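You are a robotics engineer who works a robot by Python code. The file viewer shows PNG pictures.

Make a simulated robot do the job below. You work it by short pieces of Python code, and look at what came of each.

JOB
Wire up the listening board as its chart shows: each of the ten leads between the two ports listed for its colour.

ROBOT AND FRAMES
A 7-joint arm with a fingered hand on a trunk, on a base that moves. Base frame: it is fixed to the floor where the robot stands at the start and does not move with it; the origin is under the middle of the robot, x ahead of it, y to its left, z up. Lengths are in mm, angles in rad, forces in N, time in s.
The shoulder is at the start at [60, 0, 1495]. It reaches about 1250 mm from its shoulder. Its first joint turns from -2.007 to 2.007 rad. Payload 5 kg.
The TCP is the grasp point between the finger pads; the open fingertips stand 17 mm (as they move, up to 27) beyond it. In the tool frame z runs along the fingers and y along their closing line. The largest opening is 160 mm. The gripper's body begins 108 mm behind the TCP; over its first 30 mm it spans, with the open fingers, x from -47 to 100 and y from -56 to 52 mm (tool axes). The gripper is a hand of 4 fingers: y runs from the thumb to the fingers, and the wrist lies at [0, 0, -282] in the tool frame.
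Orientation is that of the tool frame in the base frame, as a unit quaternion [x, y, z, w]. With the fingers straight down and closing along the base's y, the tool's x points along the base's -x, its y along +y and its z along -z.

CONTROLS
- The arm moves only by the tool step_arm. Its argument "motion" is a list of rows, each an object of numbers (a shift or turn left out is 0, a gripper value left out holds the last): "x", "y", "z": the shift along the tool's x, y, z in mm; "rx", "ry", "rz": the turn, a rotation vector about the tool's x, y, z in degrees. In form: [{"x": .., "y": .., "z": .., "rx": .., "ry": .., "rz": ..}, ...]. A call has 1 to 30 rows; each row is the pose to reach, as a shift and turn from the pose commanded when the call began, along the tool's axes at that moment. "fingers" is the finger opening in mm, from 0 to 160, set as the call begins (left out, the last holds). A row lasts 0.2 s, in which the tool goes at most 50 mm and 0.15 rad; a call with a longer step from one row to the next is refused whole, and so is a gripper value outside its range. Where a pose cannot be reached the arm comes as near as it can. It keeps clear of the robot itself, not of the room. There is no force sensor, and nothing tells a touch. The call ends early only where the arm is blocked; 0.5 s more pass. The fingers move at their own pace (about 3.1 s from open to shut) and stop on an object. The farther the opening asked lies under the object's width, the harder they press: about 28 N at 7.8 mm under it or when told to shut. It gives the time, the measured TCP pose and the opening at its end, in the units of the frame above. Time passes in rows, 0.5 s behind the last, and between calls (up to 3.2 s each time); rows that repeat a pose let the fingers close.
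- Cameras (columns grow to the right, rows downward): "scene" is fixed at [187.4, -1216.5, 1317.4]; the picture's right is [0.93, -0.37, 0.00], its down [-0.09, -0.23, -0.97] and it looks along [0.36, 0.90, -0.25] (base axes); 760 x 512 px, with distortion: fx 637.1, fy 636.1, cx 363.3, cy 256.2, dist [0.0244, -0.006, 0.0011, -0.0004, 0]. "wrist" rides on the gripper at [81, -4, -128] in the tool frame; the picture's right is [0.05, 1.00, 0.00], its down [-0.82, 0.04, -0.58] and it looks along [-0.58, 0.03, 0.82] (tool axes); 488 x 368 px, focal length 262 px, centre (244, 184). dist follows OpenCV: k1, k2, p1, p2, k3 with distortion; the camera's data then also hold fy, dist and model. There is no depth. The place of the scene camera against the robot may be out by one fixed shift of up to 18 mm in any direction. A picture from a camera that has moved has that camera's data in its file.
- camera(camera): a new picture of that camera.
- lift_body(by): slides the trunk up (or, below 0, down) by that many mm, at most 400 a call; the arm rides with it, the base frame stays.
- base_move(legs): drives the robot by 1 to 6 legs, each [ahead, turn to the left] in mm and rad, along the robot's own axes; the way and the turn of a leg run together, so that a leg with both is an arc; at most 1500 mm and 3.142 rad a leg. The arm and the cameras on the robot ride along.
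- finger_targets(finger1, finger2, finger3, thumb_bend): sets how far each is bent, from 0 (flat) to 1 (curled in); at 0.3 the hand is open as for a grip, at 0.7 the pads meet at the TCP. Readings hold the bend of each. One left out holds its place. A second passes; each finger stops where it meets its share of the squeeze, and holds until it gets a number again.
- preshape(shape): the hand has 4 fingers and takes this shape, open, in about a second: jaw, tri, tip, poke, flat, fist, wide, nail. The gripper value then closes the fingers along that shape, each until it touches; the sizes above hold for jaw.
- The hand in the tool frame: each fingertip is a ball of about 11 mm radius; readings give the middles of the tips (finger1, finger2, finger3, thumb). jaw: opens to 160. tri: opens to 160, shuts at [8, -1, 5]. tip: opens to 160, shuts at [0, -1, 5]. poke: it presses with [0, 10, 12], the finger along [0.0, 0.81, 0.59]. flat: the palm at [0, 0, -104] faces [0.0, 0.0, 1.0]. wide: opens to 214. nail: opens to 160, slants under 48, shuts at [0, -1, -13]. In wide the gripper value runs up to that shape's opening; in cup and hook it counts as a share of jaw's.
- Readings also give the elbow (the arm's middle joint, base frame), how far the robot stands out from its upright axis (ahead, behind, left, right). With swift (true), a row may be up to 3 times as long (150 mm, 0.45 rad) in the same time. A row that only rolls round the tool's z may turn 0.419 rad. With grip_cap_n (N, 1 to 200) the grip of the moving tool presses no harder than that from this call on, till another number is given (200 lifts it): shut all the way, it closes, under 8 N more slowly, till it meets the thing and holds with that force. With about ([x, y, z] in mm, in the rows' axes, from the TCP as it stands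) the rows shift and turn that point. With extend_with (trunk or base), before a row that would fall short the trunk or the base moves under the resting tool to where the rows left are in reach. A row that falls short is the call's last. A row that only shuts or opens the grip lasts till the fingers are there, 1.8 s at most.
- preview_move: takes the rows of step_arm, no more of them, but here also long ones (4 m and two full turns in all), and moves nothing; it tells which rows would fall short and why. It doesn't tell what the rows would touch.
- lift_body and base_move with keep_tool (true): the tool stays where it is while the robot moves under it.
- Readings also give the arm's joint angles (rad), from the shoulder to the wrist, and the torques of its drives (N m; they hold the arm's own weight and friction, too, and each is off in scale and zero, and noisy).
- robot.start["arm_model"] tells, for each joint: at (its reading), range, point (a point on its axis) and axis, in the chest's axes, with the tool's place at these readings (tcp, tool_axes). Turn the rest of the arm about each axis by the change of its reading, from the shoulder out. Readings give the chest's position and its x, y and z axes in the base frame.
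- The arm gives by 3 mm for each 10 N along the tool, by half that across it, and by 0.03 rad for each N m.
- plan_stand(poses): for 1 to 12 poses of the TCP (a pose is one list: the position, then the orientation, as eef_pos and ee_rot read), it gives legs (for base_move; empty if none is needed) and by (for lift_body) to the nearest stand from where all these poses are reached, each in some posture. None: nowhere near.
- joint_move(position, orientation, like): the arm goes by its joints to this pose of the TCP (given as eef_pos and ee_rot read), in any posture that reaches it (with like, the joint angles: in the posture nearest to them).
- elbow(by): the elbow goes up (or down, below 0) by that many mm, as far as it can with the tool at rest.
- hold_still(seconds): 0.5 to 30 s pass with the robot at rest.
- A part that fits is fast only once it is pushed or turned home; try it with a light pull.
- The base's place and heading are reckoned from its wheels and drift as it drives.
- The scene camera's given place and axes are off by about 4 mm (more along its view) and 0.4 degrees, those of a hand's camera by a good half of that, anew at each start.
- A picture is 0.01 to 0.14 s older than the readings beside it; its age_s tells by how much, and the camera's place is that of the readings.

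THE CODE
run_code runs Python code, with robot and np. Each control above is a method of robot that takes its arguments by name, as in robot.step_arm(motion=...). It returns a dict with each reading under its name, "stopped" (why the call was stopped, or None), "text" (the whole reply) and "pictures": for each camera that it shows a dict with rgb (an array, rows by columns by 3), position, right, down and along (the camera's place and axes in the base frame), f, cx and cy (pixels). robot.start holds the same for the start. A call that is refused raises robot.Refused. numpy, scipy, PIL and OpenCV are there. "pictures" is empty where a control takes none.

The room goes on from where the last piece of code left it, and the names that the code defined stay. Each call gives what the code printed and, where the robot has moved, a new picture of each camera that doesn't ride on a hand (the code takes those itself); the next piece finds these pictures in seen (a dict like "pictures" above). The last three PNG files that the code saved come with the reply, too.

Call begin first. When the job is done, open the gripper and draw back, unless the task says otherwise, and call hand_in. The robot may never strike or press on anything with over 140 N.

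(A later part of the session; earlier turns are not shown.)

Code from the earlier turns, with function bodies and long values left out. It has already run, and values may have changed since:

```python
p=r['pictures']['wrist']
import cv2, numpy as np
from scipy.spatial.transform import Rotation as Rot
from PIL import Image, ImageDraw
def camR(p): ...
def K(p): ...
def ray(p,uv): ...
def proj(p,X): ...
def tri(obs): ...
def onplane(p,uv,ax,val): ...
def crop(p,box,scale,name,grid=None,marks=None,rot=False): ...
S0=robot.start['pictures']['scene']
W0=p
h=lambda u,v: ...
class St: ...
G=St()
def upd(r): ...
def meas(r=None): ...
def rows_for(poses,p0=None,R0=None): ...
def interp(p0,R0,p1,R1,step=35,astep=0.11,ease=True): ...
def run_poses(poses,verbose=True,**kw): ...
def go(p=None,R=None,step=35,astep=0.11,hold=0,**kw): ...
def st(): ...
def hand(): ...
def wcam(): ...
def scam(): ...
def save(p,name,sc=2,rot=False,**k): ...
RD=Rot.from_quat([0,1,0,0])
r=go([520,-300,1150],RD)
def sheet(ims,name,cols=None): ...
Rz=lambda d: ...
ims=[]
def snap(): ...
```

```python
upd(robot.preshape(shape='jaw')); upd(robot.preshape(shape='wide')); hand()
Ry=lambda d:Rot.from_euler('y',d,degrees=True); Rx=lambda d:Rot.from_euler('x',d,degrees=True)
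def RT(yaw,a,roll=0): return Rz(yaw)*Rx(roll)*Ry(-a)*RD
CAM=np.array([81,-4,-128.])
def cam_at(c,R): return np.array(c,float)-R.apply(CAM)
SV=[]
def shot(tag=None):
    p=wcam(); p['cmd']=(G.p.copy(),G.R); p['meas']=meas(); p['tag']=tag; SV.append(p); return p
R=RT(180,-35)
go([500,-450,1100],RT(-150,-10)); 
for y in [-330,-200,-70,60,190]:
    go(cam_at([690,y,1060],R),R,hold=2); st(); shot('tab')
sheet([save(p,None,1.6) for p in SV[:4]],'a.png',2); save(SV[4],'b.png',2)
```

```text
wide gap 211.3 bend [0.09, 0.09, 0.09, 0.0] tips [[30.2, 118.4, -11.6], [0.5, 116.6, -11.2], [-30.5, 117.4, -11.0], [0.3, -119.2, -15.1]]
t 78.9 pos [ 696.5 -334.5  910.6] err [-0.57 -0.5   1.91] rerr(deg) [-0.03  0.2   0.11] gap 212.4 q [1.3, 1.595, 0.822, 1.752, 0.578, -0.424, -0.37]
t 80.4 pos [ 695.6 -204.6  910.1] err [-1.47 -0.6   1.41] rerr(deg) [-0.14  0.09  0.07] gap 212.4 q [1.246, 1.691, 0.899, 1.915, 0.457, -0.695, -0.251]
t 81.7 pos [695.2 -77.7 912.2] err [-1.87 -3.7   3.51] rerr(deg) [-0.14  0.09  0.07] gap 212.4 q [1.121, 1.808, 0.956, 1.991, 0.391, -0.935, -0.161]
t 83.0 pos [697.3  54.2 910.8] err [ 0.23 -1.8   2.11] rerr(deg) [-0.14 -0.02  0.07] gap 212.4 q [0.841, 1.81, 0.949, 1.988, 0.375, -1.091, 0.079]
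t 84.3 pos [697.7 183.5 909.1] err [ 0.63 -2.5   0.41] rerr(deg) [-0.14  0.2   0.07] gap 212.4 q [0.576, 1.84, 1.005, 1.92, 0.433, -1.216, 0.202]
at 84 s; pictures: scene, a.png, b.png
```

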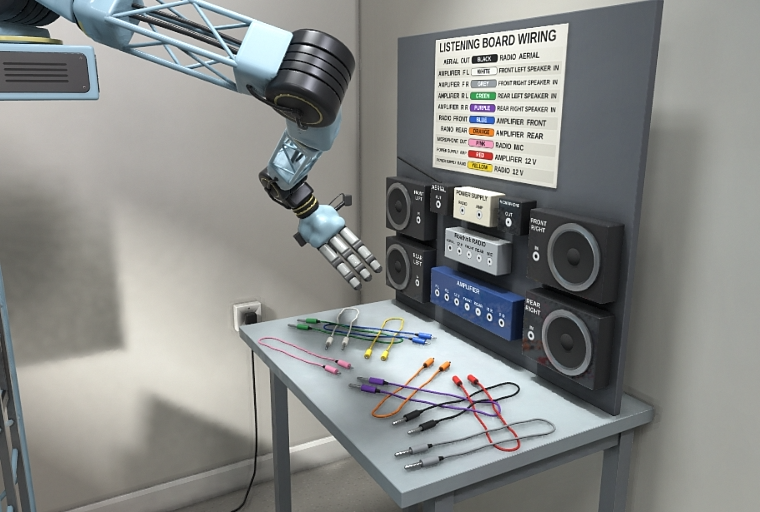

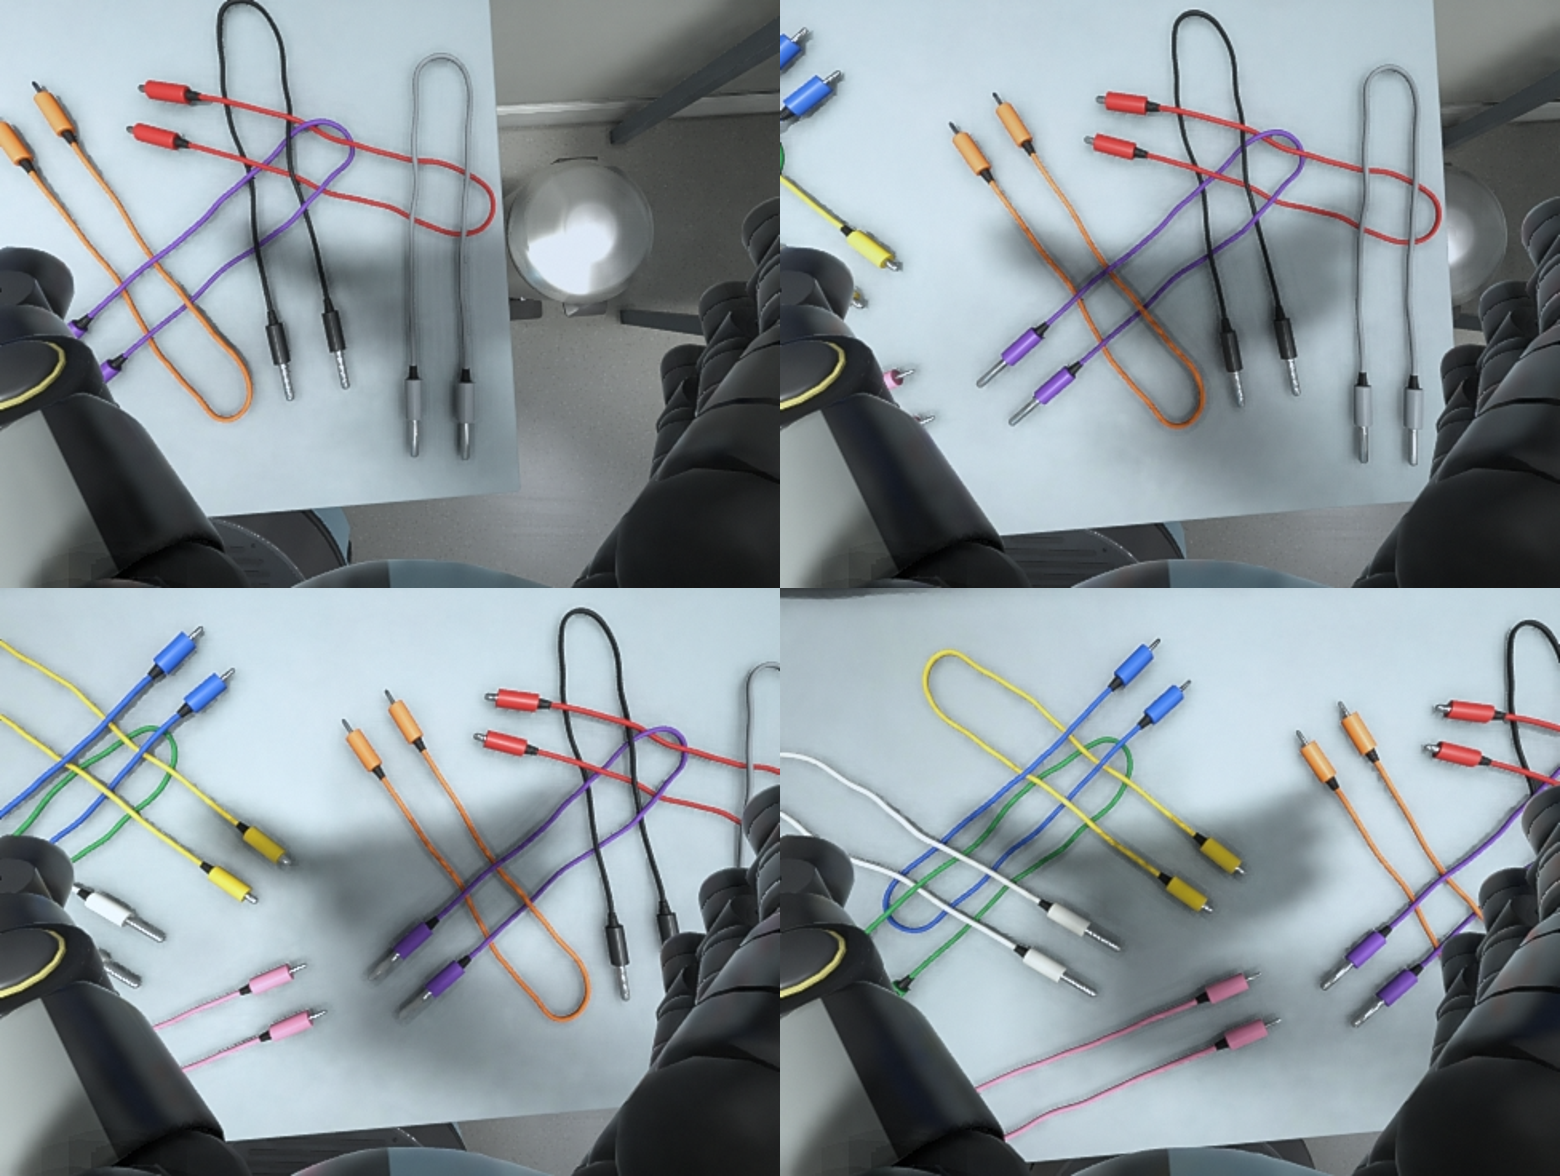

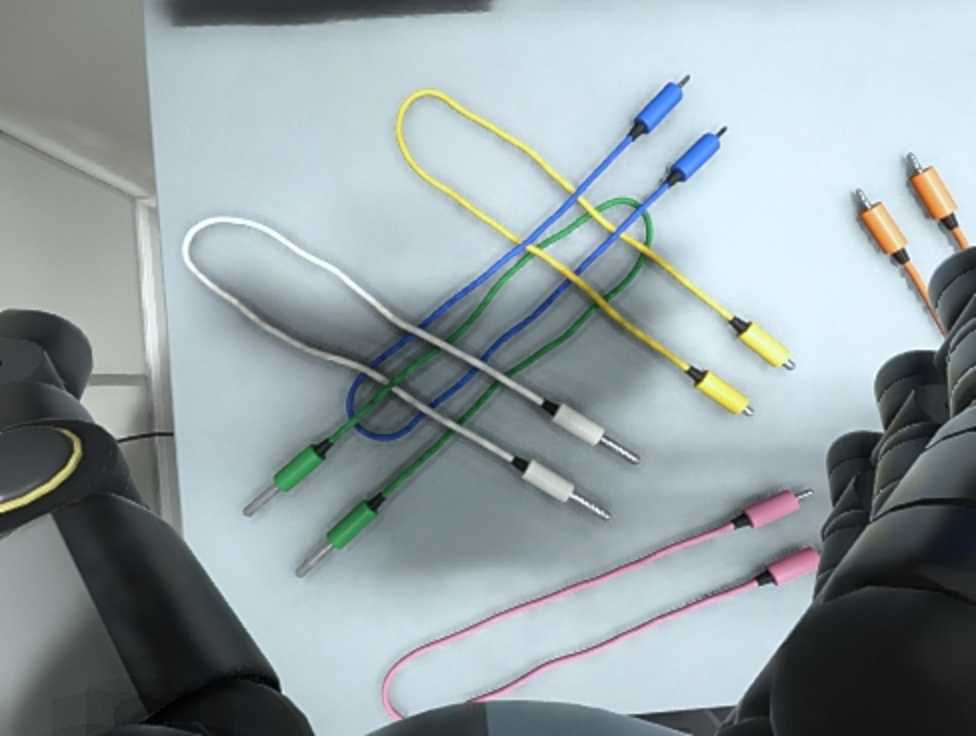

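```python
def yawgo(p,yaw0,yaw1,a0,a1,roll0=0,roll1=0,**kw):
    p0=G.p.copy(); p=np.array(p,float)
    n=int(np.ceil(max(abs(yaw1-yaw0)/6,abs(a1-a0)/5,abs(roll1-roll0)/5,np.linalg.norm(p-p0)/35,1)*1.15))
    return run_poses([(p0+(p-p0)*t,RT(yaw0+(yaw1-yaw0)*t,a0+(a1-a0)*t,roll0+(roll1-roll0)*t)) for t in np.arange(1,n+1)/n],**kw)
print(G.last['elbow'])
yawgo([580,0,1050],-180,-180,-35,0); st(); print(G.last['elbow'])
yawgo([580,0,1050],-180,0,0,0); st(); print(G.last['elbow'])
R=RT(0,55)
go(cam_at([600,0,1000],R),R); st(); print(G.last['elbow'])
n0=len(SV)
for y,z in [(150,1000),(0,1000),(-150,1000),(-300,1000)]:
    go(cam_at([620,y,z],R),R,hold=2); st(); print(G.last['elbow']); shot('brd')
sheet([save(p,None,1.6,rot=True) for p in SV[n0:]],'a.png',2)
```

```text
[478.2, -224.4, 1340.0]
t 86.6 pos [ 582.5   -2.2 1050.6] err [ 2.5 -2.2  0.6] rerr(deg) [-0.11 -0.23 -0.  ] gap 212.4 q [0.929, 1.496, 1.129, 2.11, 1.398, -1.157, -0.37]
[390.0, -374.0, 1524.2]
!! stopped None err [-2.3 -1.5  0. ] 0.409
t: 94.0
eef_pos: [577.7, -1.5, 1050.0]
ee_rot: [0.203, 0.979, -0.004, 0.007]
finger_gap: 212.4
shape: wide
bend: [0.09, 0.08, 0.09, 0.0]
fingertips: [[29.4, 117.2, -11.4], [-0.2, 117.7, -10.9], [-30.1, 116.6, -10.9], [0.9, -119.8, -15.7]]
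joint angles: [0.646, 1.133, 0.747, 2.122, 1.567, -0.668, -3.009]
joint torques: [-0.62, -35.05, 12.06, -6.39, -0.25, 0.21, 0.15]
elbow: [449.1, -256.6, 1695.7]
out of reach, approached as far as the arm can: row 11 (row 11: joint 7 at its end (1 is at the shoulder); short by 2.0 mm and 0.052 rad)
joints allow a turn about the tool's z of: [5.934, 0.0]
trunk travel left (down, up): [-867.0, 123.0]
robot x, y, heading: [2.9, 2.6, -0.001]
stands out: [668.0, 310.0, 350.0, 350.0]
chest position: [-0.2, -0.3, 1511.3]
chest axes: [[1.0, -0.0003, -0.0001], [0.0003, 1.0, 0.0006], [0.0001, -0.0006, 1.0]]
Traceback (most recent call last):
  File "code6", line 8, in <module>
    yawgo([580,0,1050],-180,0,0,0); st(); print(G.last['elbow'])
    ~~~~~^^^^^^^^^^^^^^^^^^^^^^^^^
  File "code6", line 5, in yawgo
    return run_poses([(p0+(p-p0)*t,RT(yaw0+(yaw1-yaw0)*t,a0+(a1-a0)*t,roll0+(roll1-roll0)*t)) for t in np.arange(1,n+1)/n],**kw)
  File "code3", line 36, in run_poses
    raise RuntimeError('move fell short')
RuntimeError: move fell short
at 94 s; pictures: scene
```

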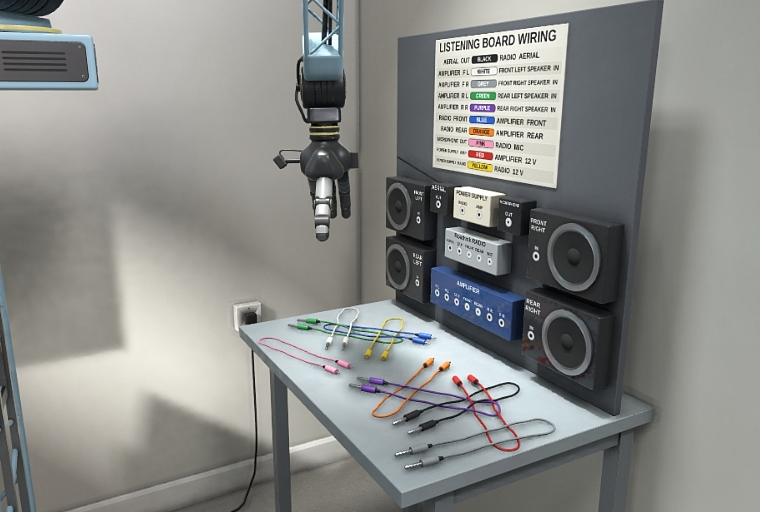

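```python
AM=robot.start['arm_model']; q0=np.array(AM['at']); AP=np.array(AM['point']); AX=np.array(AM['axis']); AX/=np.linalg.norm(AX,axis=1)[:,None]
QR=np.array(AM['range']); TC0=np.array(AM['tcp']); TR0=Rot.from_matrix(np.array(AM['tool_axes']).T).as_matrix()
def fk(q,chest):
    R=np.eye(3);t=np.zeros(3);ps=[];ax=[]
    for i in range(7):
        ps.append(R@AP[i]+t+chest);ax.append(R@AX[i])
        Ri=cv2.Rodrigues(AX[i]*(q[i]-q0[i]))[0]
        t=t+R@(AP[i]-Ri@AP[i]);R=R@Ri
    return R@TC0+t+chest,R@TR0,np.array(ps),np.array(ax)
def ik(p,R,q,chest,it=60,qref=None):
    q=np.array(q,float);Rm=R.as_matrix()
    for k in range(it):
        pc,Rc,ps,ax=fk(q,chest)
        e=np.r_[(p-pc)/500,cv2.Rodrigues(Rm@Rc.T)[0].ravel()]
        J=np.vstack([np.cross(ax,pc-ps).T/500,ax.T])
        Ji=J.T@np.linalg.inv(J@J.T+1e-4*np.eye(6))
        dq=Ji@e
        if qref is not None and k<it-10: dq+=(np.eye(7)-Ji@J)@((np.array(qref)-q)*np.array([1,0,1,0,0,0,0]))*0.3
        m=np.abs(dq).max()
        q+=dq*min(1,0.3/max(m,1e-9))
        if qref is None and np.linalg.norm(e)<1e-4: break
    return q,np.linalg.norm(e),ps[3]
ch=np.array(G.last['chest position']); print(fk(G.last['joint angles'],ch)[0],fk(G.last['joint angles'],ch)[2])
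print(np.linalg.norm(AP[3]-AP[1]),np.linalg.norm(AP[5]-AP[3]))
tests={'amp':([880,0,830],0,35),'top':([880,0,1050],0,35),'top45':([880,0,1050],0,45),'FR':([880,-260,1000],0,35),'grey':([560,-350,740],-180,35),'purp':([600,-120,740],-225,35),'green':([600,300,740],-220,35),'white':([620,130,740],-115,35),'pink':([570,0,740],-70,35),'blue':([830,70,740],-40,35),'org':([780,-60,740],35,35),'red':([780,-150,740],80,35)}
for bx,cz in [(0,700),(0,850),(-150,750),(-150,900),(-250,900)]:
    print('base',bx,'chest',cz)
    for n,(p,yaw,a) in tests.items():
        c=np.array([bx,0,cz]); q=np.array([0,.4,0,1.7,0,1.0,-1.57-np.radians(yaw)])
        q,e,el=ik(np.array(p,float),RT(yaw,a),q,c,qref=[-np.arctan2(p[1],p[0]-bx),0,0,0,0,0,0])
        print('  ',n,q,round(e,3),el.round(0),'LIM' if ((q<QR[:,0])|(q>QR[:,1])).any() else '')
```

```text
[ 578.     -0.94 1049.91] [[  59.7    -0.6  1411.4 ]
 [  59.71   -0.62 1511.4 ]
 [ 168.06  -82.24 1574.91]
 [ 449.14 -257.48 1694.26]
 [ 517.36 -182.78 1578.6 ]
 [ 574.2     1.54 1331.67]
 [ 575.15    0.91 1261.68]]
501.06439705890097 462.81514668385694
base 0 chest 700
   amp [-0.    0.34  0.    1.54 -0.    0.66 -1.57] 0.0 [ 266.   -0. 1157.] 
   top [-0.    0.35  0.    1.03 -0.    1.15 -1.57] 0.0 [ 274.   -0. 1153.] 
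   top45 [-0.    0.25  0.    1.25 -0.    0.86 -1.57] 0.0 [ 224.   -0. 1173.] 
   FR [ 0.35  0.45 -0.04  1.    0.26  1.13 -2.  ] 0.0 [ 300.  -91. 1131.] 
   grey [ 0.51  0.56  0.03  1.38 -0.29  1.75  1.13] 0.0 [ 326. -147. 1099.] 
   purp [ 0.29  0.46 -0.07  1.55  0.27  1.7   1.95] 0.0 [ 308.  -78. 1128.] 
   green [-0.35  0.46 -0.08  1.56  0.53  1.52  2.4 ] 0.0 [ 304.   84. 1130.] 
   white [-0.34  0.44  0.1   1.58 -0.42  1.62  0.97] 0.0 [ 297.   89. 1132.] 
   pink [-0.17  0.06  0.16  2.11 -0.72  1.08  0.36] 0.0 [ 132.   19. 1196.] 
   blue [-0.2   0.41  0.09  1.63 -0.72  0.86 -0.19] 0.0 [ 294.   50. 1140.] 
   org [ 0.18  0.3  -0.09  1.8   0.73  0.76 -2.91] 0.0 [ 243.  -38. 1165.] 
   red [ 0.35  0.59 -0.1   1.35  0.65  1.44 -3.58] 0.0 [ 351. -113. 1092.] LIM
base 0 chest 850
   amp [-0.    0.44  0.    1.72 -0.    0.37 -1.57] 0.0 [ 312.   -0. 1283.] 
   top [-0.    0.32  0.    1.41 -0.    0.8  -1.57] 0.0 [ 257.   -0. 1311.] 
   top45 [-0.    0.25  0.    1.58 -0.    0.53 -1.57] 0.0 [ 224.   -0. 1324.] 
   FR [ 0.35  0.43 -0.04  1.35  0.32  0.81 -2.11] 0.0 [ 293.  -87. 1285.] 
   grey [ 0.51  0.69  0.03  1.51 -0.29  1.5   1.2 ] 0.0 [ 367. -170. 1208.] 
   purp [ 0.29  0.6  -0.07  1.68  0.28  1.44  1.88] 0.0 [ 363.  -95. 1238.] 
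   green [-0.35  0.6  -0.08  1.69  0.56  1.29  2.26] 0.0 [ 358.  104. 1239.] 
   white [-0.34  0.59  0.1   1.71 -0.44  1.37  1.08] 0.0 [ 353.  108. 1242.] 
   pink [-0.18  0.27  0.16  2.25 -0.93  0.86  0.69] 0.0 [ 232.   38. 1319.] 
   blue [-0.2   0.56  0.09  1.76 -0.95  0.68  0.11] 0.0 [ 355.   63. 1250.] 
   org [ 0.18  0.46 -0.09  1.93  1.04  0.58 -3.28] 0.0 [ 316.  -52. 1278.] LIM
   red [ 0.35  0.71 -0.11  1.48  0.7   1.23 -3.74] 0.0 [ 394. -127. 1201.] LIM
base -150 chest 750
   amp [-0.    0.68  0.    1.09 -0.    0.76 -1.57] 0.0 [ 258.   -0. 1110.] 
   top [-0.    0.89  0.    0.2  -0.    1.44 -1.57] 0.014 [ 303.   -0. 1061.] 
   top45 [-0.    0.61  0.    0.8  -0.    0.95 -1.57] 0.0 [ 233.   -0. 1133.] 
   FR [ 0.31  1.1   0.   -0.1   0.17  1.55 -1.83] 0.024 [ 323. -133. 1001.] LIM
   grey [ 0.41  0.92  0.02  0.85 -0.26  1.94  1.15] 0.0 [ 298. -170. 1018.] 
   purp [ 0.26  0.79 -0.05  1.09  0.31  1.81  2.04] 0.0 [ 282. -101. 1070.] 
   green [-0.27  0.79 -0.06  1.09  0.52  1.66  2.43] 0.0 [ 282.   99. 1070.] 
   white [-0.3   0.76  0.07  1.14 -0.46  1.7   0.85] 0.0 [ 269.  115. 1080.] 
   pink [-0.15  0.37  0.12  1.81 -0.77  1.05  0.34] 0.0 [ 129.   38. 1199.] 
   blue [-0.18  0.74  0.06  1.19 -0.66  0.93 -0.32] 0.0 [ 272.   69. 1090.] 
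   org [ 0.16  0.61 -0.06  1.42  0.69  0.79 -2.8 ] 0.0 [ 226.  -55. 1135.] 
   red [ 0.33  0.97 -0.06  0.76  0.65  1.56 -3.39] 0.0 [ 321. -143.  999.] LIM
base -150 chest 900
   amp [-0.    0.77  0.    1.27 -0.    0.49 -1.57] 0.0 [ 287.   -0. 1230.] 
   top [-0.    0.68  0.    0.95 -0.    0.91 -1.57] 0.0 [ 256.   -0. 1262.] 
   top45 [-0.    0.58  0.    1.18 -0.    0.6  -1.57] 0.0 [ 220.   -0. 1294.] 
   FR [ 0.3   0.79 -0.02  0.84  0.24  0.93 -1.97] 0.0 [ 279. -116. 1219.] 
   grey [ 0.42  1.02  0.02  0.99 -0.24  1.71  1.21] 0.0 [ 320. -180. 1125.] 
   purp [ 0.25  0.91 -0.05  1.2   0.31  1.59  1.97] 0.0 [ 317. -109. 1172.] 
   green [-0.27  0.91 -0.06  1.2   0.53  1.45  2.31] 0.0 [ 316.  109. 1172.] 
   white [-0.3   0.89  0.07  1.25 -0.47  1.49  0.95] 0.0 [ 305.  125. 1182.] 
   pink [-0.15  0.56  0.12  1.91 -0.94  0.87  0.6 ] 0.0 [ 206.   50. 1301.] 
   blue [-0.18  0.87  0.06  1.29 -0.81  0.75 -0.12] 0.0 [ 311.   75. 1191.] 
   org [ 0.16  0.75 -0.06  1.52  0.9   0.62 -3.07] 0.0 [ 278.  -63. 1234.] LIM
   red [ 0.32  1.05 -0.07  0.91  0.68  1.36 -3.54] 0.0 [ 341. -147. 1109.] LIM
base -250 chest 900
   amp [-0.    1.03  0.    0.77 -0.    0.74 -1.57] 0.0 [ 260.   -0. 1121.] 
   top [-0.    1.22  0.   -0.1  -0.    1.4  -1.57] 0.042 [ 270.   -0. 1098.] LIM
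   top45 [-0.    0.88  0.    0.64 -0.    0.83 -1.57] 0.0 [ 223.   -0. 1184.] 
   FR [ 0.28  1.28  0.01 -0.1   0.15  1.36 -1.83] 0.073 [ 263. -129. 1070.] LIM
   grey [ 0.36  1.53  0.02 -0.07 -0.28  2.24  1.1 ] 0.031 [ 276. -178.  948.] LIM
   purp [ 0.24  1.18 -0.03  0.65  0.33  1.84  2.09] 0.0 [ 274. -117. 1050.] 
   green [-0.22  1.18 -0.04  0.65  0.5   1.7   2.44] 0.0 [ 277.  104. 1048.] 
   white [-0.29  1.13  0.05  0.76 -0.48  1.69  0.8 ] 0.0 [ 260.  135. 1074.] 
   pink [-0.14  0.7   0.1   1.62 -0.87  0.94  0.45] 0.0 [ 161.   54. 1253.] 
   blue [-0.18  1.1   0.04  0.81 -0.65  0.91 -0.36] 0.0 [ 267.   83. 1087.] 
   org [ 0.15  0.94 -0.05  1.14  0.72  0.73 -2.83] 0.0 [ 233.  -68. 1159.] 
   red [ 0.32  1.52  0.01 -0.05  0.58  1.73 -3.21] 0.063 [ 283. -156.  953.] LIM
at 94 s; pictures: none, as the robot has not moved
```

```python
def resync():
    G.p,G.R=meas()
r=upd(robot.lift_body(by=-380,keep_tool=True)); print(r['stopped']); resync(); st(); print(r['elbow'],r['chest position'])
def jmove(p,R,qguess):
    c=np.array(G.last['chest position'])
    q,e,el=ik(np.array(p,float),R,qguess,c,qref=[-np.arctan2(p[1]-c[1],p[0]-c[0]),0,0,0,0,0,0]); print('like',q,e,el)
    r=upd(robot.joint_move(position=[float(v) for v in p],orientation=[float(v) for v in R.as_quat()],like=[float(v) for v in q]))
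    G.p=np.array(p,float);G.R=R; print(r['stopped']); st(); print(r['elbow'],r['chest position'])
go([580,0,1250]); st()
jmove([600,0,1380],RT(0,20),[0,.3,0,1.7,0,1,-1.57])
```

```text
None
t 94.6 pos [ 577.2   -0.5 1050.7] err [0. 0. 0.] rerr(deg) [0. 0. 0.] gap 212.4 q [0.639, 1.122, 0.738, 2.126, 1.574, -0.658, -3.009]
[450.8, -250.0, 1698.1] [-0.4, 1.3, 1510.4]
!! stopped None err [  -2.1   -0.6 -194.9] 0.0
t: 95.1
eef_pos: [577.9, -0.6, 1055.1]
ee_rot: [0.203, 0.979, -0.004, 0.007]
finger_gap: 212.4
shape: wide
bend: [0.09, 0.08, 0.09, 0.0]
fingertips: [[29.4, 117.2, -11.4], [-0.2, 117.7, -10.9], [-30.1, 116.6, -10.9], [0.9, -119.8, -15.7]]
joint angles: [0.641, 1.114, 0.745, 2.129, 1.585, -0.66, -3.018]
joint torques: [-0.74, -35.2, 12.46, -5.57, -0.17, -0.04, 0.12]
elbow: [446.8, -253.6, 1701.6]
out of reach, approached as far as the arm can: row 1 (row 1: joint 7 at its end (1 is at the shoulder); short by 28.0 mm and 0.0 rad)
joints allow a turn about the tool's z of: [6.283, 0.0]
trunk travel left (down, up): [-863.0, 127.0]
robot x, y, heading: [2.9, 2.6, -0.001]
stands out: [667.0, 310.0, 350.0, 350.0]
chest position: [-0.8, 1.2, 1510.4]
chest axes: [[1.0, 0.0, 0.0002], [0.0, 1.0, 0.0], [-0.0002, 0.0, 1.0]]
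Traceback (most recent call last):
  File "code8", line 10, in <module>
    go([580,0,1250]); st()
    ~~^^^^^^^^^^^^^^
  File "code3", line 41, in go
    return run_poses(ps,**kw)
  File "code3", line 36, in run_poses
    raise RuntimeError('move fell short')
RuntimeError: move fell short
at 95 s; pictures: scene
```

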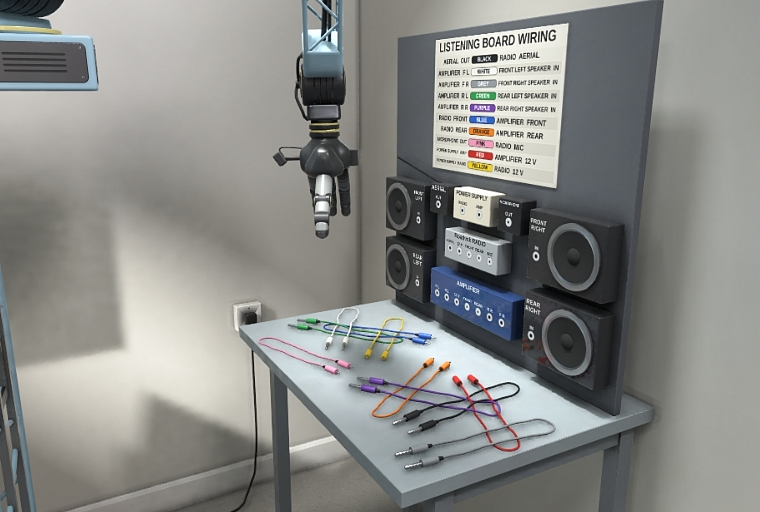

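```python
jmove([560,0,1400],RT(0,0),[0,.3,0,1.9,0,.8,-1.57])
r=upd(robot.lift_body(by=-380,keep_tool=True)); print(r['stopped']); st(); print(r['elbow'],r['chest position'])
```

```text
like [ 0.    0.23  0.    2.16 -0.    0.76 -1.57] 4.289324780152489e-16 [ 212.56    0.49 1987.49]
None
t 100.2 pos [ 560.5   -0.8 1398.4] err [ 0.5 -0.8 -1.6] rerr(deg) [0.11 0.   0.  ] gap 212.4 q [0.01, 0.22, 0.01, 2.162, 0.003, 0.759, -1.576]
[212.5, -2.0, 1983.4] [0.6, 1.1, 1506.9]
None
t 106.6 pos [ 560.2    1.  1400. ] err [0.2 1.  0. ] rerr(deg) [ 0.11 -0.11  0.  ] gap 212.4 q [-0.016, -0.005, -0.019, 1.55, 0.003, 1.597, -1.574]
[99.9, 1.4, 1628.1] [0.2, -1.0, 1126.7]
at 107 s; pictures: scene
```

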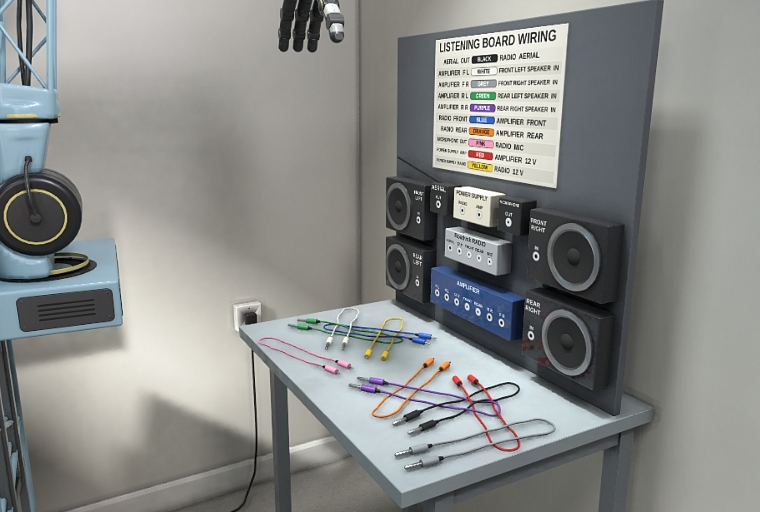

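```python
R=RT(0,55)
go(cam_at([620,-30,1300],R),R,hold=2); st(); pch=shot('chart'); save(pch,'b.png',2.5,rot=True)
r=upd(robot.lift_body(by=-370,keep_tool=True)); print(r['stopped']); st(); print(r['elbow'],r['chest position'])
n0=len(SV)
for y,z in [(150,1000),(0,1000),(-150,1000),(-300,1000)]:
    go(cam_at([620,y,z],R),R,hold=2); st(); print(G.last['elbow']); shot('brd')
sheet([save(p,None,1.6,rot=True) for p in SV[n0:]],'a.png',2)
```

```text
t 108.9 pos [ 771.6  -26.4 1294.7] err [ 0.29 -0.4   1.77] rerr(deg) [-0.05 -0.03  0.1 ] gap 212.4 q [0.005, 0.017, -0.051, 2.023, 0.319, 0.148, -1.92]
None
t 114.9 pos [ 772.8  -26.6 1293.7] err [ 1.49 -0.6   0.77] rerr(deg) [-0.05 -0.18  0.1 ] gap 212.4 q [0.063, 0.044, 0.01, 1.175, 0.054, 0.963, -1.634]
[125.0, -5.0, 1257.0] [0.5, 1.6, 759.1]
t 117.3 pos [772.2 154.9 992.9] err [ 0.89  0.9  -0.03] rerr(deg) [-0.05 -0.18  0.1 ] gap 212.4 q [-0.098, 0.023, 0.218, 1.868, -0.712, 0.405, -0.721]
[112.3, 13.0, 1259.4]
t 118.9 pos [773.5   6.1 995. ] err [2.19 2.1  2.07] rerr(deg) [-0.05 -0.03  0.1 ] gap 212.4 q [0.028, -0.023, 0.038, 1.913, -0.023, 0.291, -1.545]
[93.3, -0.1, 1260.6]
t 120.5 pos [ 772.6 -144.8  994.5] err [1.29 1.2  1.57] rerr(deg) [-0.   -0.03  0.26] gap 212.4 q [0.131, 0.017, -0.164, 1.869, 0.679, 0.396, -2.384]
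[111.4, -17.0, 1257.1]
t 122.0 pos [ 773.  -296.6  994.2] err [ 1.69 -0.6   1.27] rerr(deg) [-0.   -0.03  0.26] gap 212.4 q [0.326, 0.143, -0.255, 1.726, 0.955, 0.614, -2.756]
[162.3, -45.4, 1245.4]
at 122 s; pictures: scene, b.png, a.png
```

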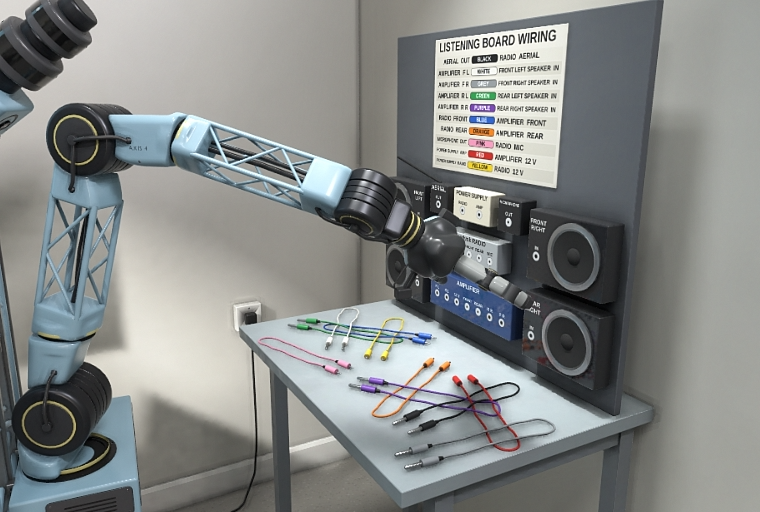

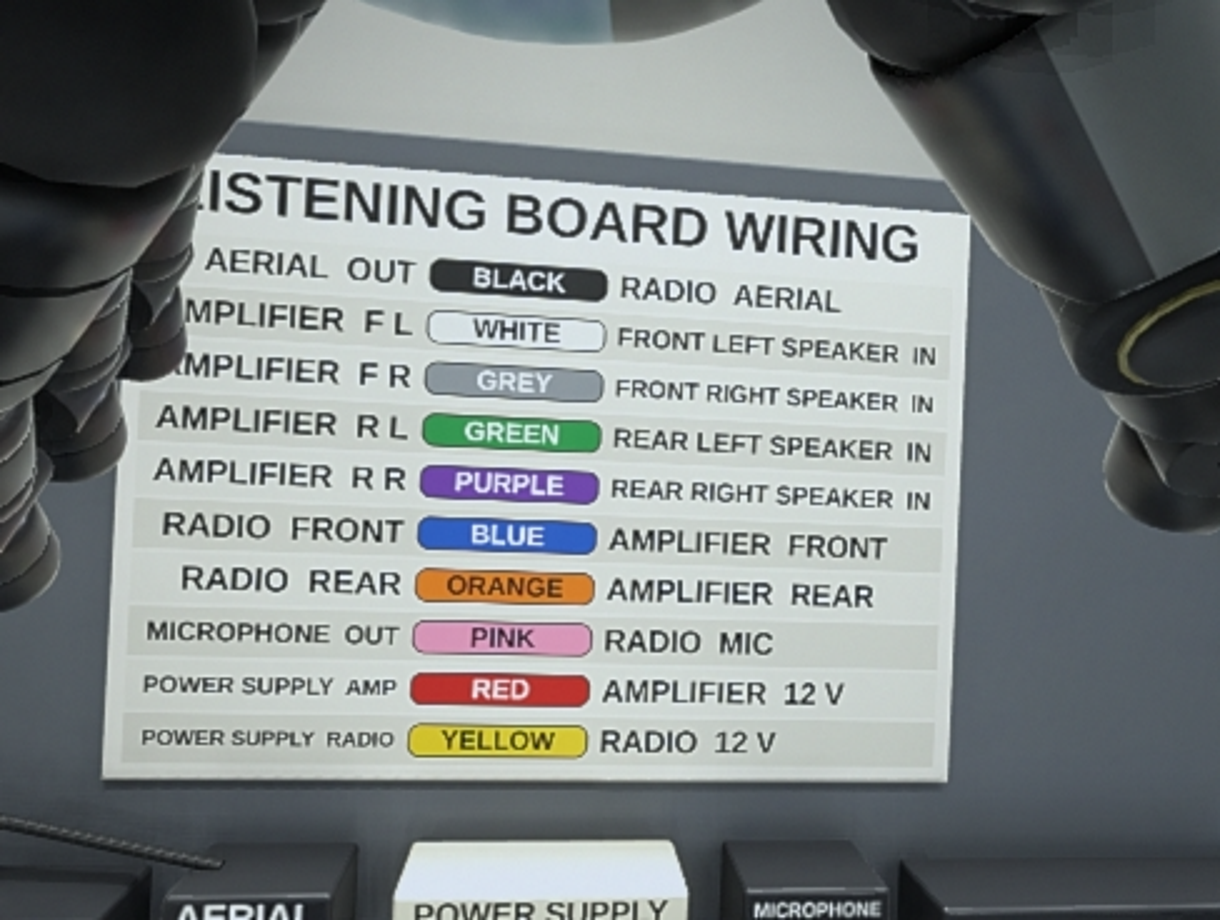

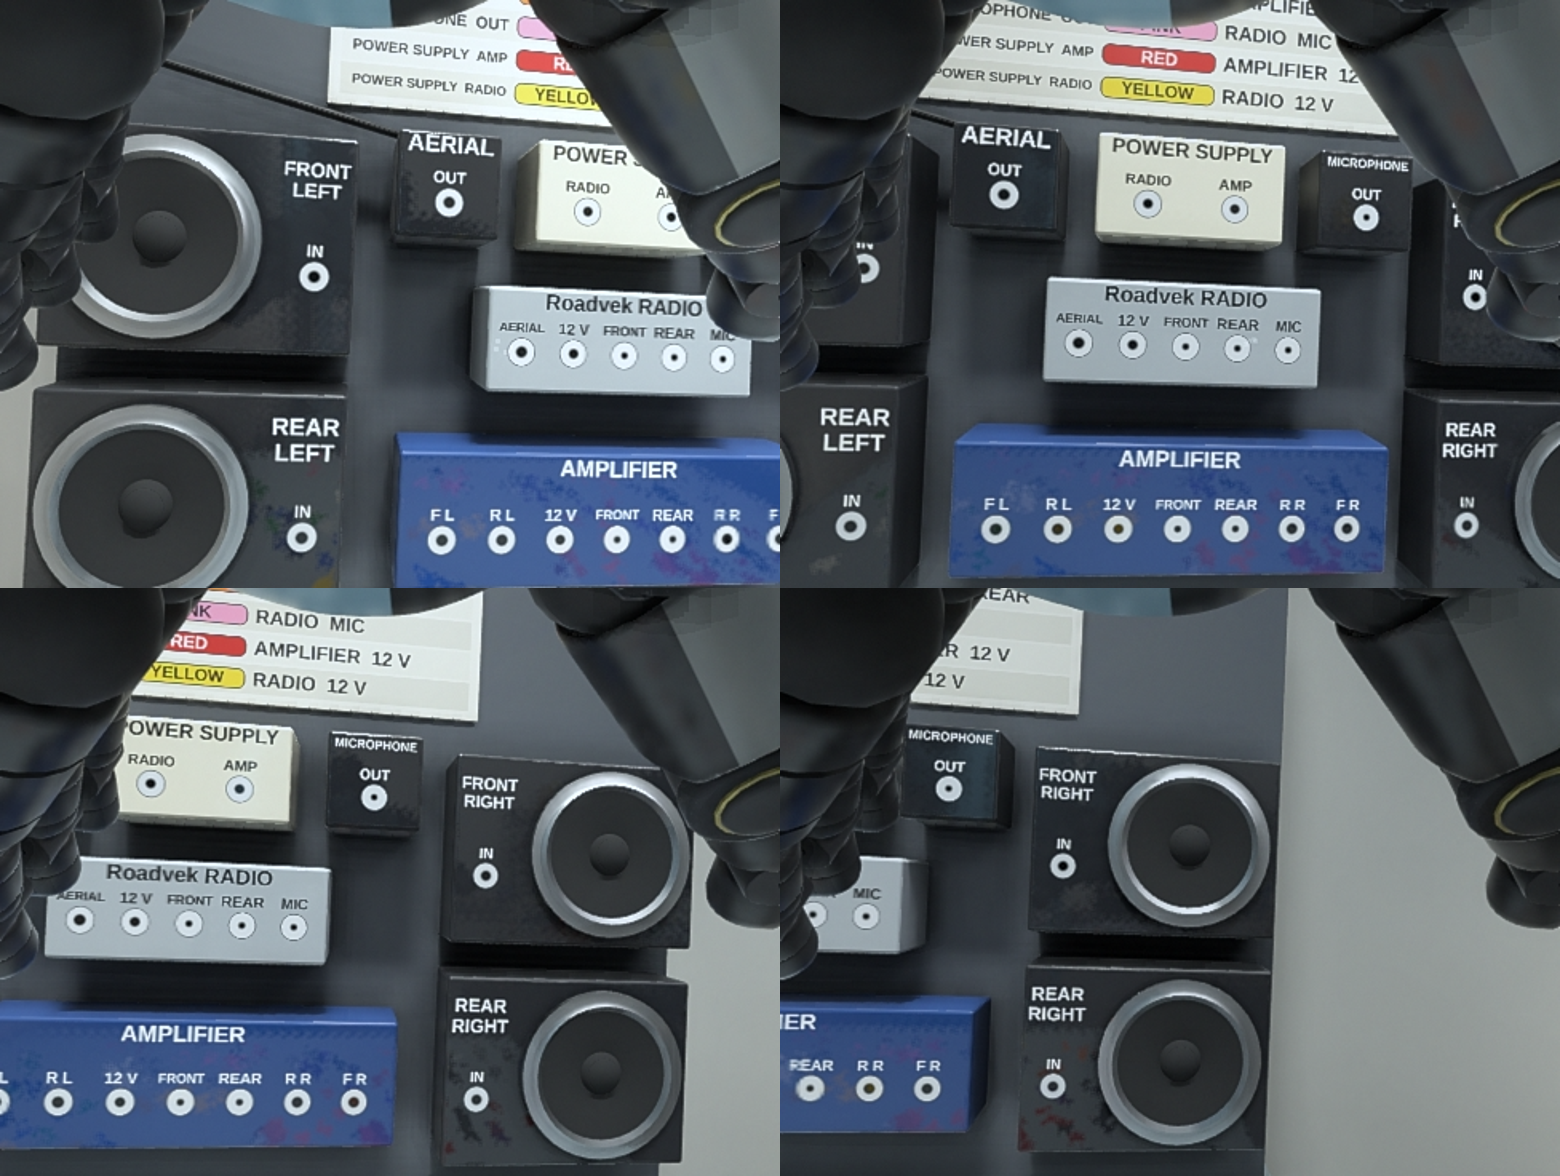

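```python
B=SV[n0:n0+4]
def un(X,Y,k): 
    X-=780*(k%2);Y-=588*(k//2); return (487-((X+.5)/1.6-.5),367-((Y+.5)/1.6-.5))
man={'aer':{0:(449,202),1:(1004,194)},'psR':{0:(587,211),1:(1147,203),2:(150,783)},'psA':{1:(1234,209),2:(239,788)},'mic':{1:(1366,217),2:(373,796),3:(948,788)},
'sFL':{0:(314,276),1:(864,268)},'sRL':{0:(301,537),1:(850,526)},'sFR':{1:(1475,296),2:(485,875),3:(1063,865)},'sRR':{1:(1466,525),2:(476,1099),3:(1052,1086)},
'rAer':{0:(521,351),1:(1078,343),2:(79,919)},'r12':{0:(573,353),1:(1132,344),2:(134,921)},'rF':{0:(624,355),1:(1185,346),2:(188,923)},'rR':{0:(674,357),1:(1237,348),2:(241,925)},'rMic':{1:(1288,350),2:(293,927),3:(866,916)},
'aFL':{0:(441,540),1:(995,529)},'aRL':{0:(501,540),1:(1057,529),2:(58,1101)},'a12':{0:(559,540),1:(1118,528),2:(120,1101)},'aF':{0:(616,539),1:(1177,528),2:(180,1101)},'aR':{0:(672,539),1:(1235,528),2:(239,1101)},'aRR':{0:(726,539),1:(1291,528),2:(297,1101),3:(869,1088)},'aFR':{1:(1347,528),2:(353,1101),3:(927,1088)}}
PORT={}
for n,o in man.items():
    X,e=tri([(B[k],un(*uv,k)) for k,uv in o.items()]); PORT[n]=X; print(n,X,e)
n1=len(SV)
for c,yaw,a,roll in [([660,-230,900],0,55,0),([680,-120,900],0,50,25),([680,-20,1000],0,35,0),([660,-20,950],0,50,-40),([640,-150,960],25,50,0),([640,100,960],-25,50,0),([680,120,900],0,55,0),([690,130,1080],0,40,0),([690,-20,1100],0,45,30),([690,-170,1080],0,40,0),([660,-20,900],0,55,60)]:
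    R=RT(yaw,a,roll); go(cam_at(c,R),R,hold=3); st(); shot('brd')
sheet([save(p,None,1,rot=True) for p in SV[n1:]],'a.png',4)
```

```text
aer [ 895.19  122.7  1062.64] [0.7, 0.7]
psR [ 906.15   28.91 1062.62] [0.8, 0.5, 0.3]
psA [ 912.71  -30.98 1062.8 ] [0.2, 0.2]
mic [ 923.65 -125.36 1062.6 ] [0.2, 0.6, 0.4]
sFL [ 884.39  206.81 1009.83] [0.3, 0.3]
sRL [883.71 207.43 845.34] [0.0, 0.0]
sFR [ 934.12 -210.07 1009.69] [0.5, 0.4, 0.3]
sRR [ 932.89 -209.52  844.27] [0.3, 0.1, 0.3]
rAer [900.57  70.6  966.71] [0.2, 0.2, 0.4]
r12 [904.82  34.94 966.78] [0.5, 0.4, 0.2]
rF [909.04  -0.84 966.6 ] [0.5, 0.5, 0.3]
rR [913.25 -36.68 966.39] [0.6, 0.5, 0.3]
rMic [917.36 -72.83 966.41] [0.3, 0.5, 0.3]
aFL [895.03 118.57 842.51] [0.1, 0.1]
aRL [899.6   78.84 842.59] [0.3, 0.1, 0.4]
a12 [904.91  39.15 842.3 ] [0.6, 0.5, 0.3]
aF [909.45  -0.58 842.44] [0.4, 0.5, 0.3]
aR [913.98 -40.49 842.37] [0.5, 0.6, 0.3]
aRR [918.9  -80.19 842.02] [0.5, 0.5, 0.3, 0.2]
aFR [ 922.46 -120.35  842.7 ] [0.3, 0.5, 0.4]
t 123.6 pos [ 814.4 -224.   893.3] err [3.09 2.   0.37] rerr(deg) [-0.05 -0.03  0.1 ] gap 212.4 q [0.293, 0.208, -0.127, 1.866, 1.206, 0.384, -2.981]
t 125.3 pos [ 832.3 -107.1  883.4] err [2.18 0.73 0.04] rerr(deg) [-0.26 -0.12 -0.08] gap 212.4 q [0.243, 0.243, -0.086, 1.838, 1.218, 0.576, -2.597]
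t 127.1 pos [821.  -15.9 942.9] err [1.23 0.1  1.29] rerr(deg) [0.11 0.09 0.03] gap 212.4 q [-0.208, 0.206, -0.278, 1.609, 0.126, 0.726, -1.686]
t 129.8 pos [812.1 -29.1 932.6] err [1.98 0.84 0.67] rerr(deg) [ 0.02  0.11 -0.1 ] gap 212.4 q [-0.464, 0.15, -0.335, 1.906, -1.295, 0.527, -0.756]
t 132.6 pos [777.1 -84.7 941.7] err [ 2.74 -1.77  1.93] rerr(deg) [-0.    0.07  0.11] gap 212.4 q [0.433, 0.124, 0.119, 1.815, 0.904, 0.716, -2.89]
t 135.3 pos [777.8  38.9 940.3] err [ 0.06 -1.28  0.53] rerr(deg) [ 0.04  0.01 -0.24] gap 212.4 q [-0.318, 0.103, -0.079, 1.843, -0.888, 0.654, -0.312]
t 137.0 pos [833.1 124.6 892.3] err [ 1.79  0.6  -0.63] rerr(deg) [-0.1  -0.18 -0.05] gap 212.4 q [-0.335, 0.182, -0.122, 1.901, -0.972, 0.201, -0.466]
t 138.8 pos [ 836.2  134.4 1035.7] err [1.87 0.4  1.69] rerr(deg) [0.07 0.12 0.15] gap 212.4 q [-0.044, 0.218, 0.222, 1.419, -0.269, 0.843, -1.22]
t 140.5 pos [ 840.8    0.9 1074.4] err [3.01 0.82 1.18] rerr(deg) [ 0.27 -0.01  0.24] gap 212.4 q [0.412, 0.18, 0.286, 1.48, 0.625, 0.792, -1.787]
t 142.2 pos [ 836.9 -166.  1035.5] err [2.57 0.   1.49] rerr(deg) [ 0.11 -0.13  0.04] gap 212.4 q [0.405, 0.23, 0.168, 1.4, 0.171, 0.838, -1.897]
t 144.9 pos [814.  -11.9 902.1] err [ 2.69 -0.02  2.17] rerr(deg) [-0.29 -0.12  0.06] gap 212.4 q [0.443, 0.232, 0.185, 2.007, 1.799, 0.771, -2.677]
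at 145 s; pictures: scene, a.png
```

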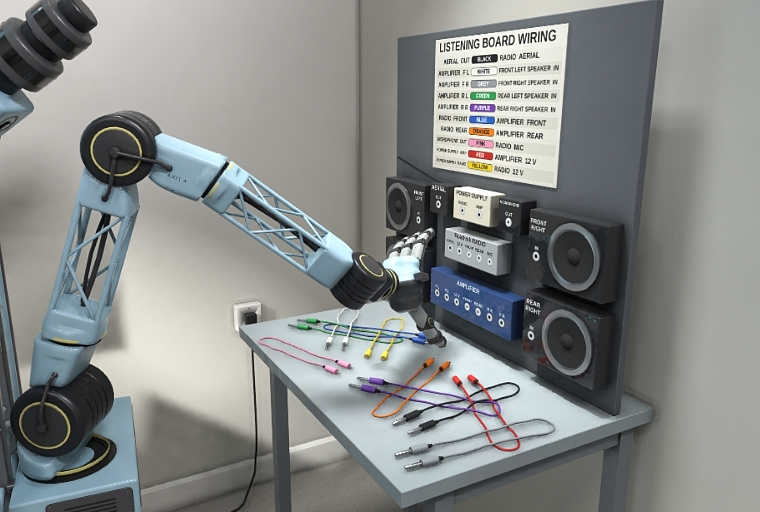

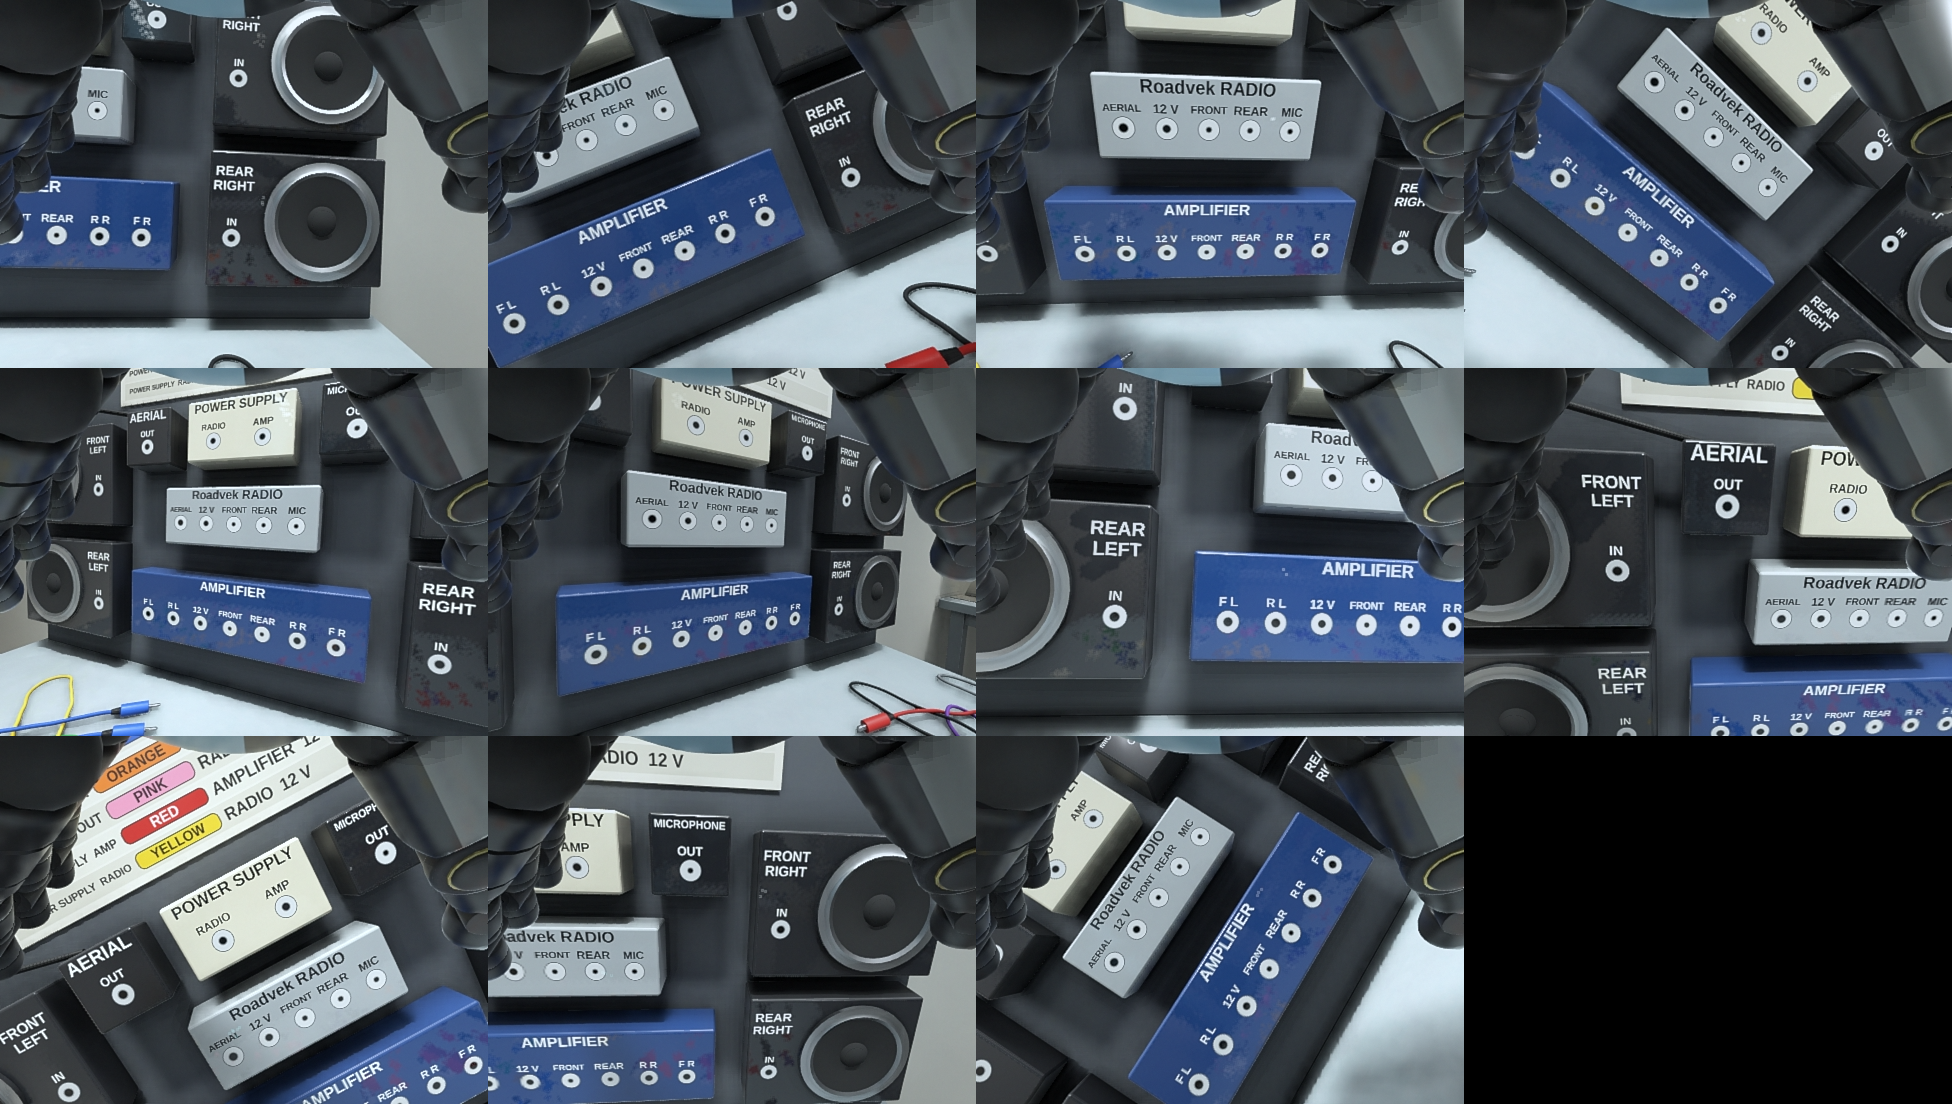

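```python
from scipy.optimize import least_squares, minimize
from scipy.ndimage import map_coordinates, gaussian_filter
BY=6.7
def bax(yaw=None):
    y=np.radians(BY if yaw is None else yaw); return np.array([np.cos(y),np.sin(y),0]),np.array([-np.sin(y),np.cos(y),0]),np.array([0,0,1.])
def pj(p,X):
    Y=(np.asarray(X,float)-p['position'])@camR(p).T
    if 'dist' in p: return proj(p,np.reshape(X,(-1,3))).reshape(Y.shape[:-1]+(2,))
    return np.stack([p['f']*Y[...,0]/Y[...,2]+p['cx'],p['f']*Y[...,1]/Y[...,2]+p['cy']],-1)
def samp(img,uv): return map_coordinates(img,[uv[...,1],uv[...,0]],order=1,mode='nearest')
def gray(p):
    if 'g' not in p: p['g']=p['rgb'].astype(float).mean(2)
    return p['g']
rr,tt=np.meshgrid(np.arange(0.5,11.1,0.5),np.arange(0,2*np.pi,np.pi/16),indexing='ij')
def find_ring(p,X,search=5):
    n,l,u=bax(); g=gray(p)
    c=pj(p,X)
    if not(14<c[0]<474 and 14<c[1]<354): return None
    def pol(d):
        P=X+(d[0]+rr*np.cos(tt))[...,None]*l+(d[1]+rr*np.sin(tt))[...,None]*u
        return samp(g,pj(p,P))
    def sc(d):
        v=pol(d); return (v.var(1).mean()+1e-6)/(v.var()+1e-6)
    best=min(((sc((a,b)),a,b) for a in np.arange(-search,search+.1,1) for b in np.arange(-search,search+.1,1)))
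    r=minimize(sc,best[1:],method='Nelder-Mead',options=dict(xatol=.02,fatol=1e-5,initial_simplex=np.array(best[1:])+np.array([[0,0],[.5,0],[0,.5]])))
    v=pol(r.x).mean(1)
    if r.fun>0.2 or v[10:14].mean()<v[0]+50: return None
    return pj(p,X+r.x[0]*l+r.x[1]*u),r.fun,v
BV=[p for p in SV if p['tag']=='brd']
OBS=[];prof={}
for i,p in enumerate(BV):
    for n,X in PORT.items():
        r=find_ring(p,X)
        if r: OBS.append((i,n,r[0],r[1])); prof.setdefault(n,[]).append(r[2])
print(len(OBS),{n:len(v) for n,v in prof.items()})
for n in ['aFL','a12','aF','rMic','rAer','sFL']: print(n,np.mean(prof[n],0).round(0))
# nominal camera in tool
for p in BV[:3]:
    pm,Rm=p['meas']; print(Rm.inv().apply(p['position']-pm),(camR(p)@Rm.as_matrix()).round(4).ravel())
```

```text
195 {'aer': 5, 'psR': 8, 'sFL': 4, 'sRL': 4, 'rAer': 11, 'r12': 11, 'rF': 13, 'rR': 12, 'rMic': 14, 'aFL': 8, 'aRL': 10, 'a12': 11, 'aF': 11, 'aR': 13, 'aRR': 14, 'psA': 8, 'mic': 9, 'sFR': 7, 'sRR': 10, 'aFR': 12}
aFL [ 44.  44.  43.  43.  49.  68. 109. 156. 191. 209. 214. 214. 214. 215. 217. 214. 199. 163. 121.  95.  86.  85.]
a12 [ 51.  49.  48.  52.  71. 108. 155. 193. 212. 218. 218. 217. 217. 218. 220. 218. 203. 170. 131. 102.  90.  87.]
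aF [ 41.  50.  73. 112. 158. 194. 212. 219. 219. 217. 217. 217. 218. 220. 222. 218. 200. 165. 127. 100.  89.  88.]
rMic [ 19.  33.  62. 106. 155. 193. 212. 218. 218. 217. 216. 216. 217. 218. 219. 214. 194. 164. 152. 163. 173. 177.]
rAer [ 34.  32.  30.  29.  36.  62. 106. 157. 194. 211. 215. 215. 214. 215. 216. 213. 194. 163. 151. 163. 173. 176.]
sFL [ 34.  35.  35.  36.  45.  68. 112. 161. 194. 210. 216. 217. 217. 218. 219. 217. 200. 156. 106.  71.  58.  55.]
[  81.67   -4.04 -127.75] [ 0.05  1.    0.   -0.82  0.04 -0.58 -0.58  0.03  0.82]
[  82.21   -4.14 -127.63] [ 0.05  1.   -0.   -0.81  0.04 -0.58 -0.58  0.03  0.82]
[  82.11   -3.52 -127.84] [ 0.05  1.    0.   -0.82  0.04 -0.58 -0.58  0.03  0.82]
at 145 s; pictures: none, as the robot has not moved
```

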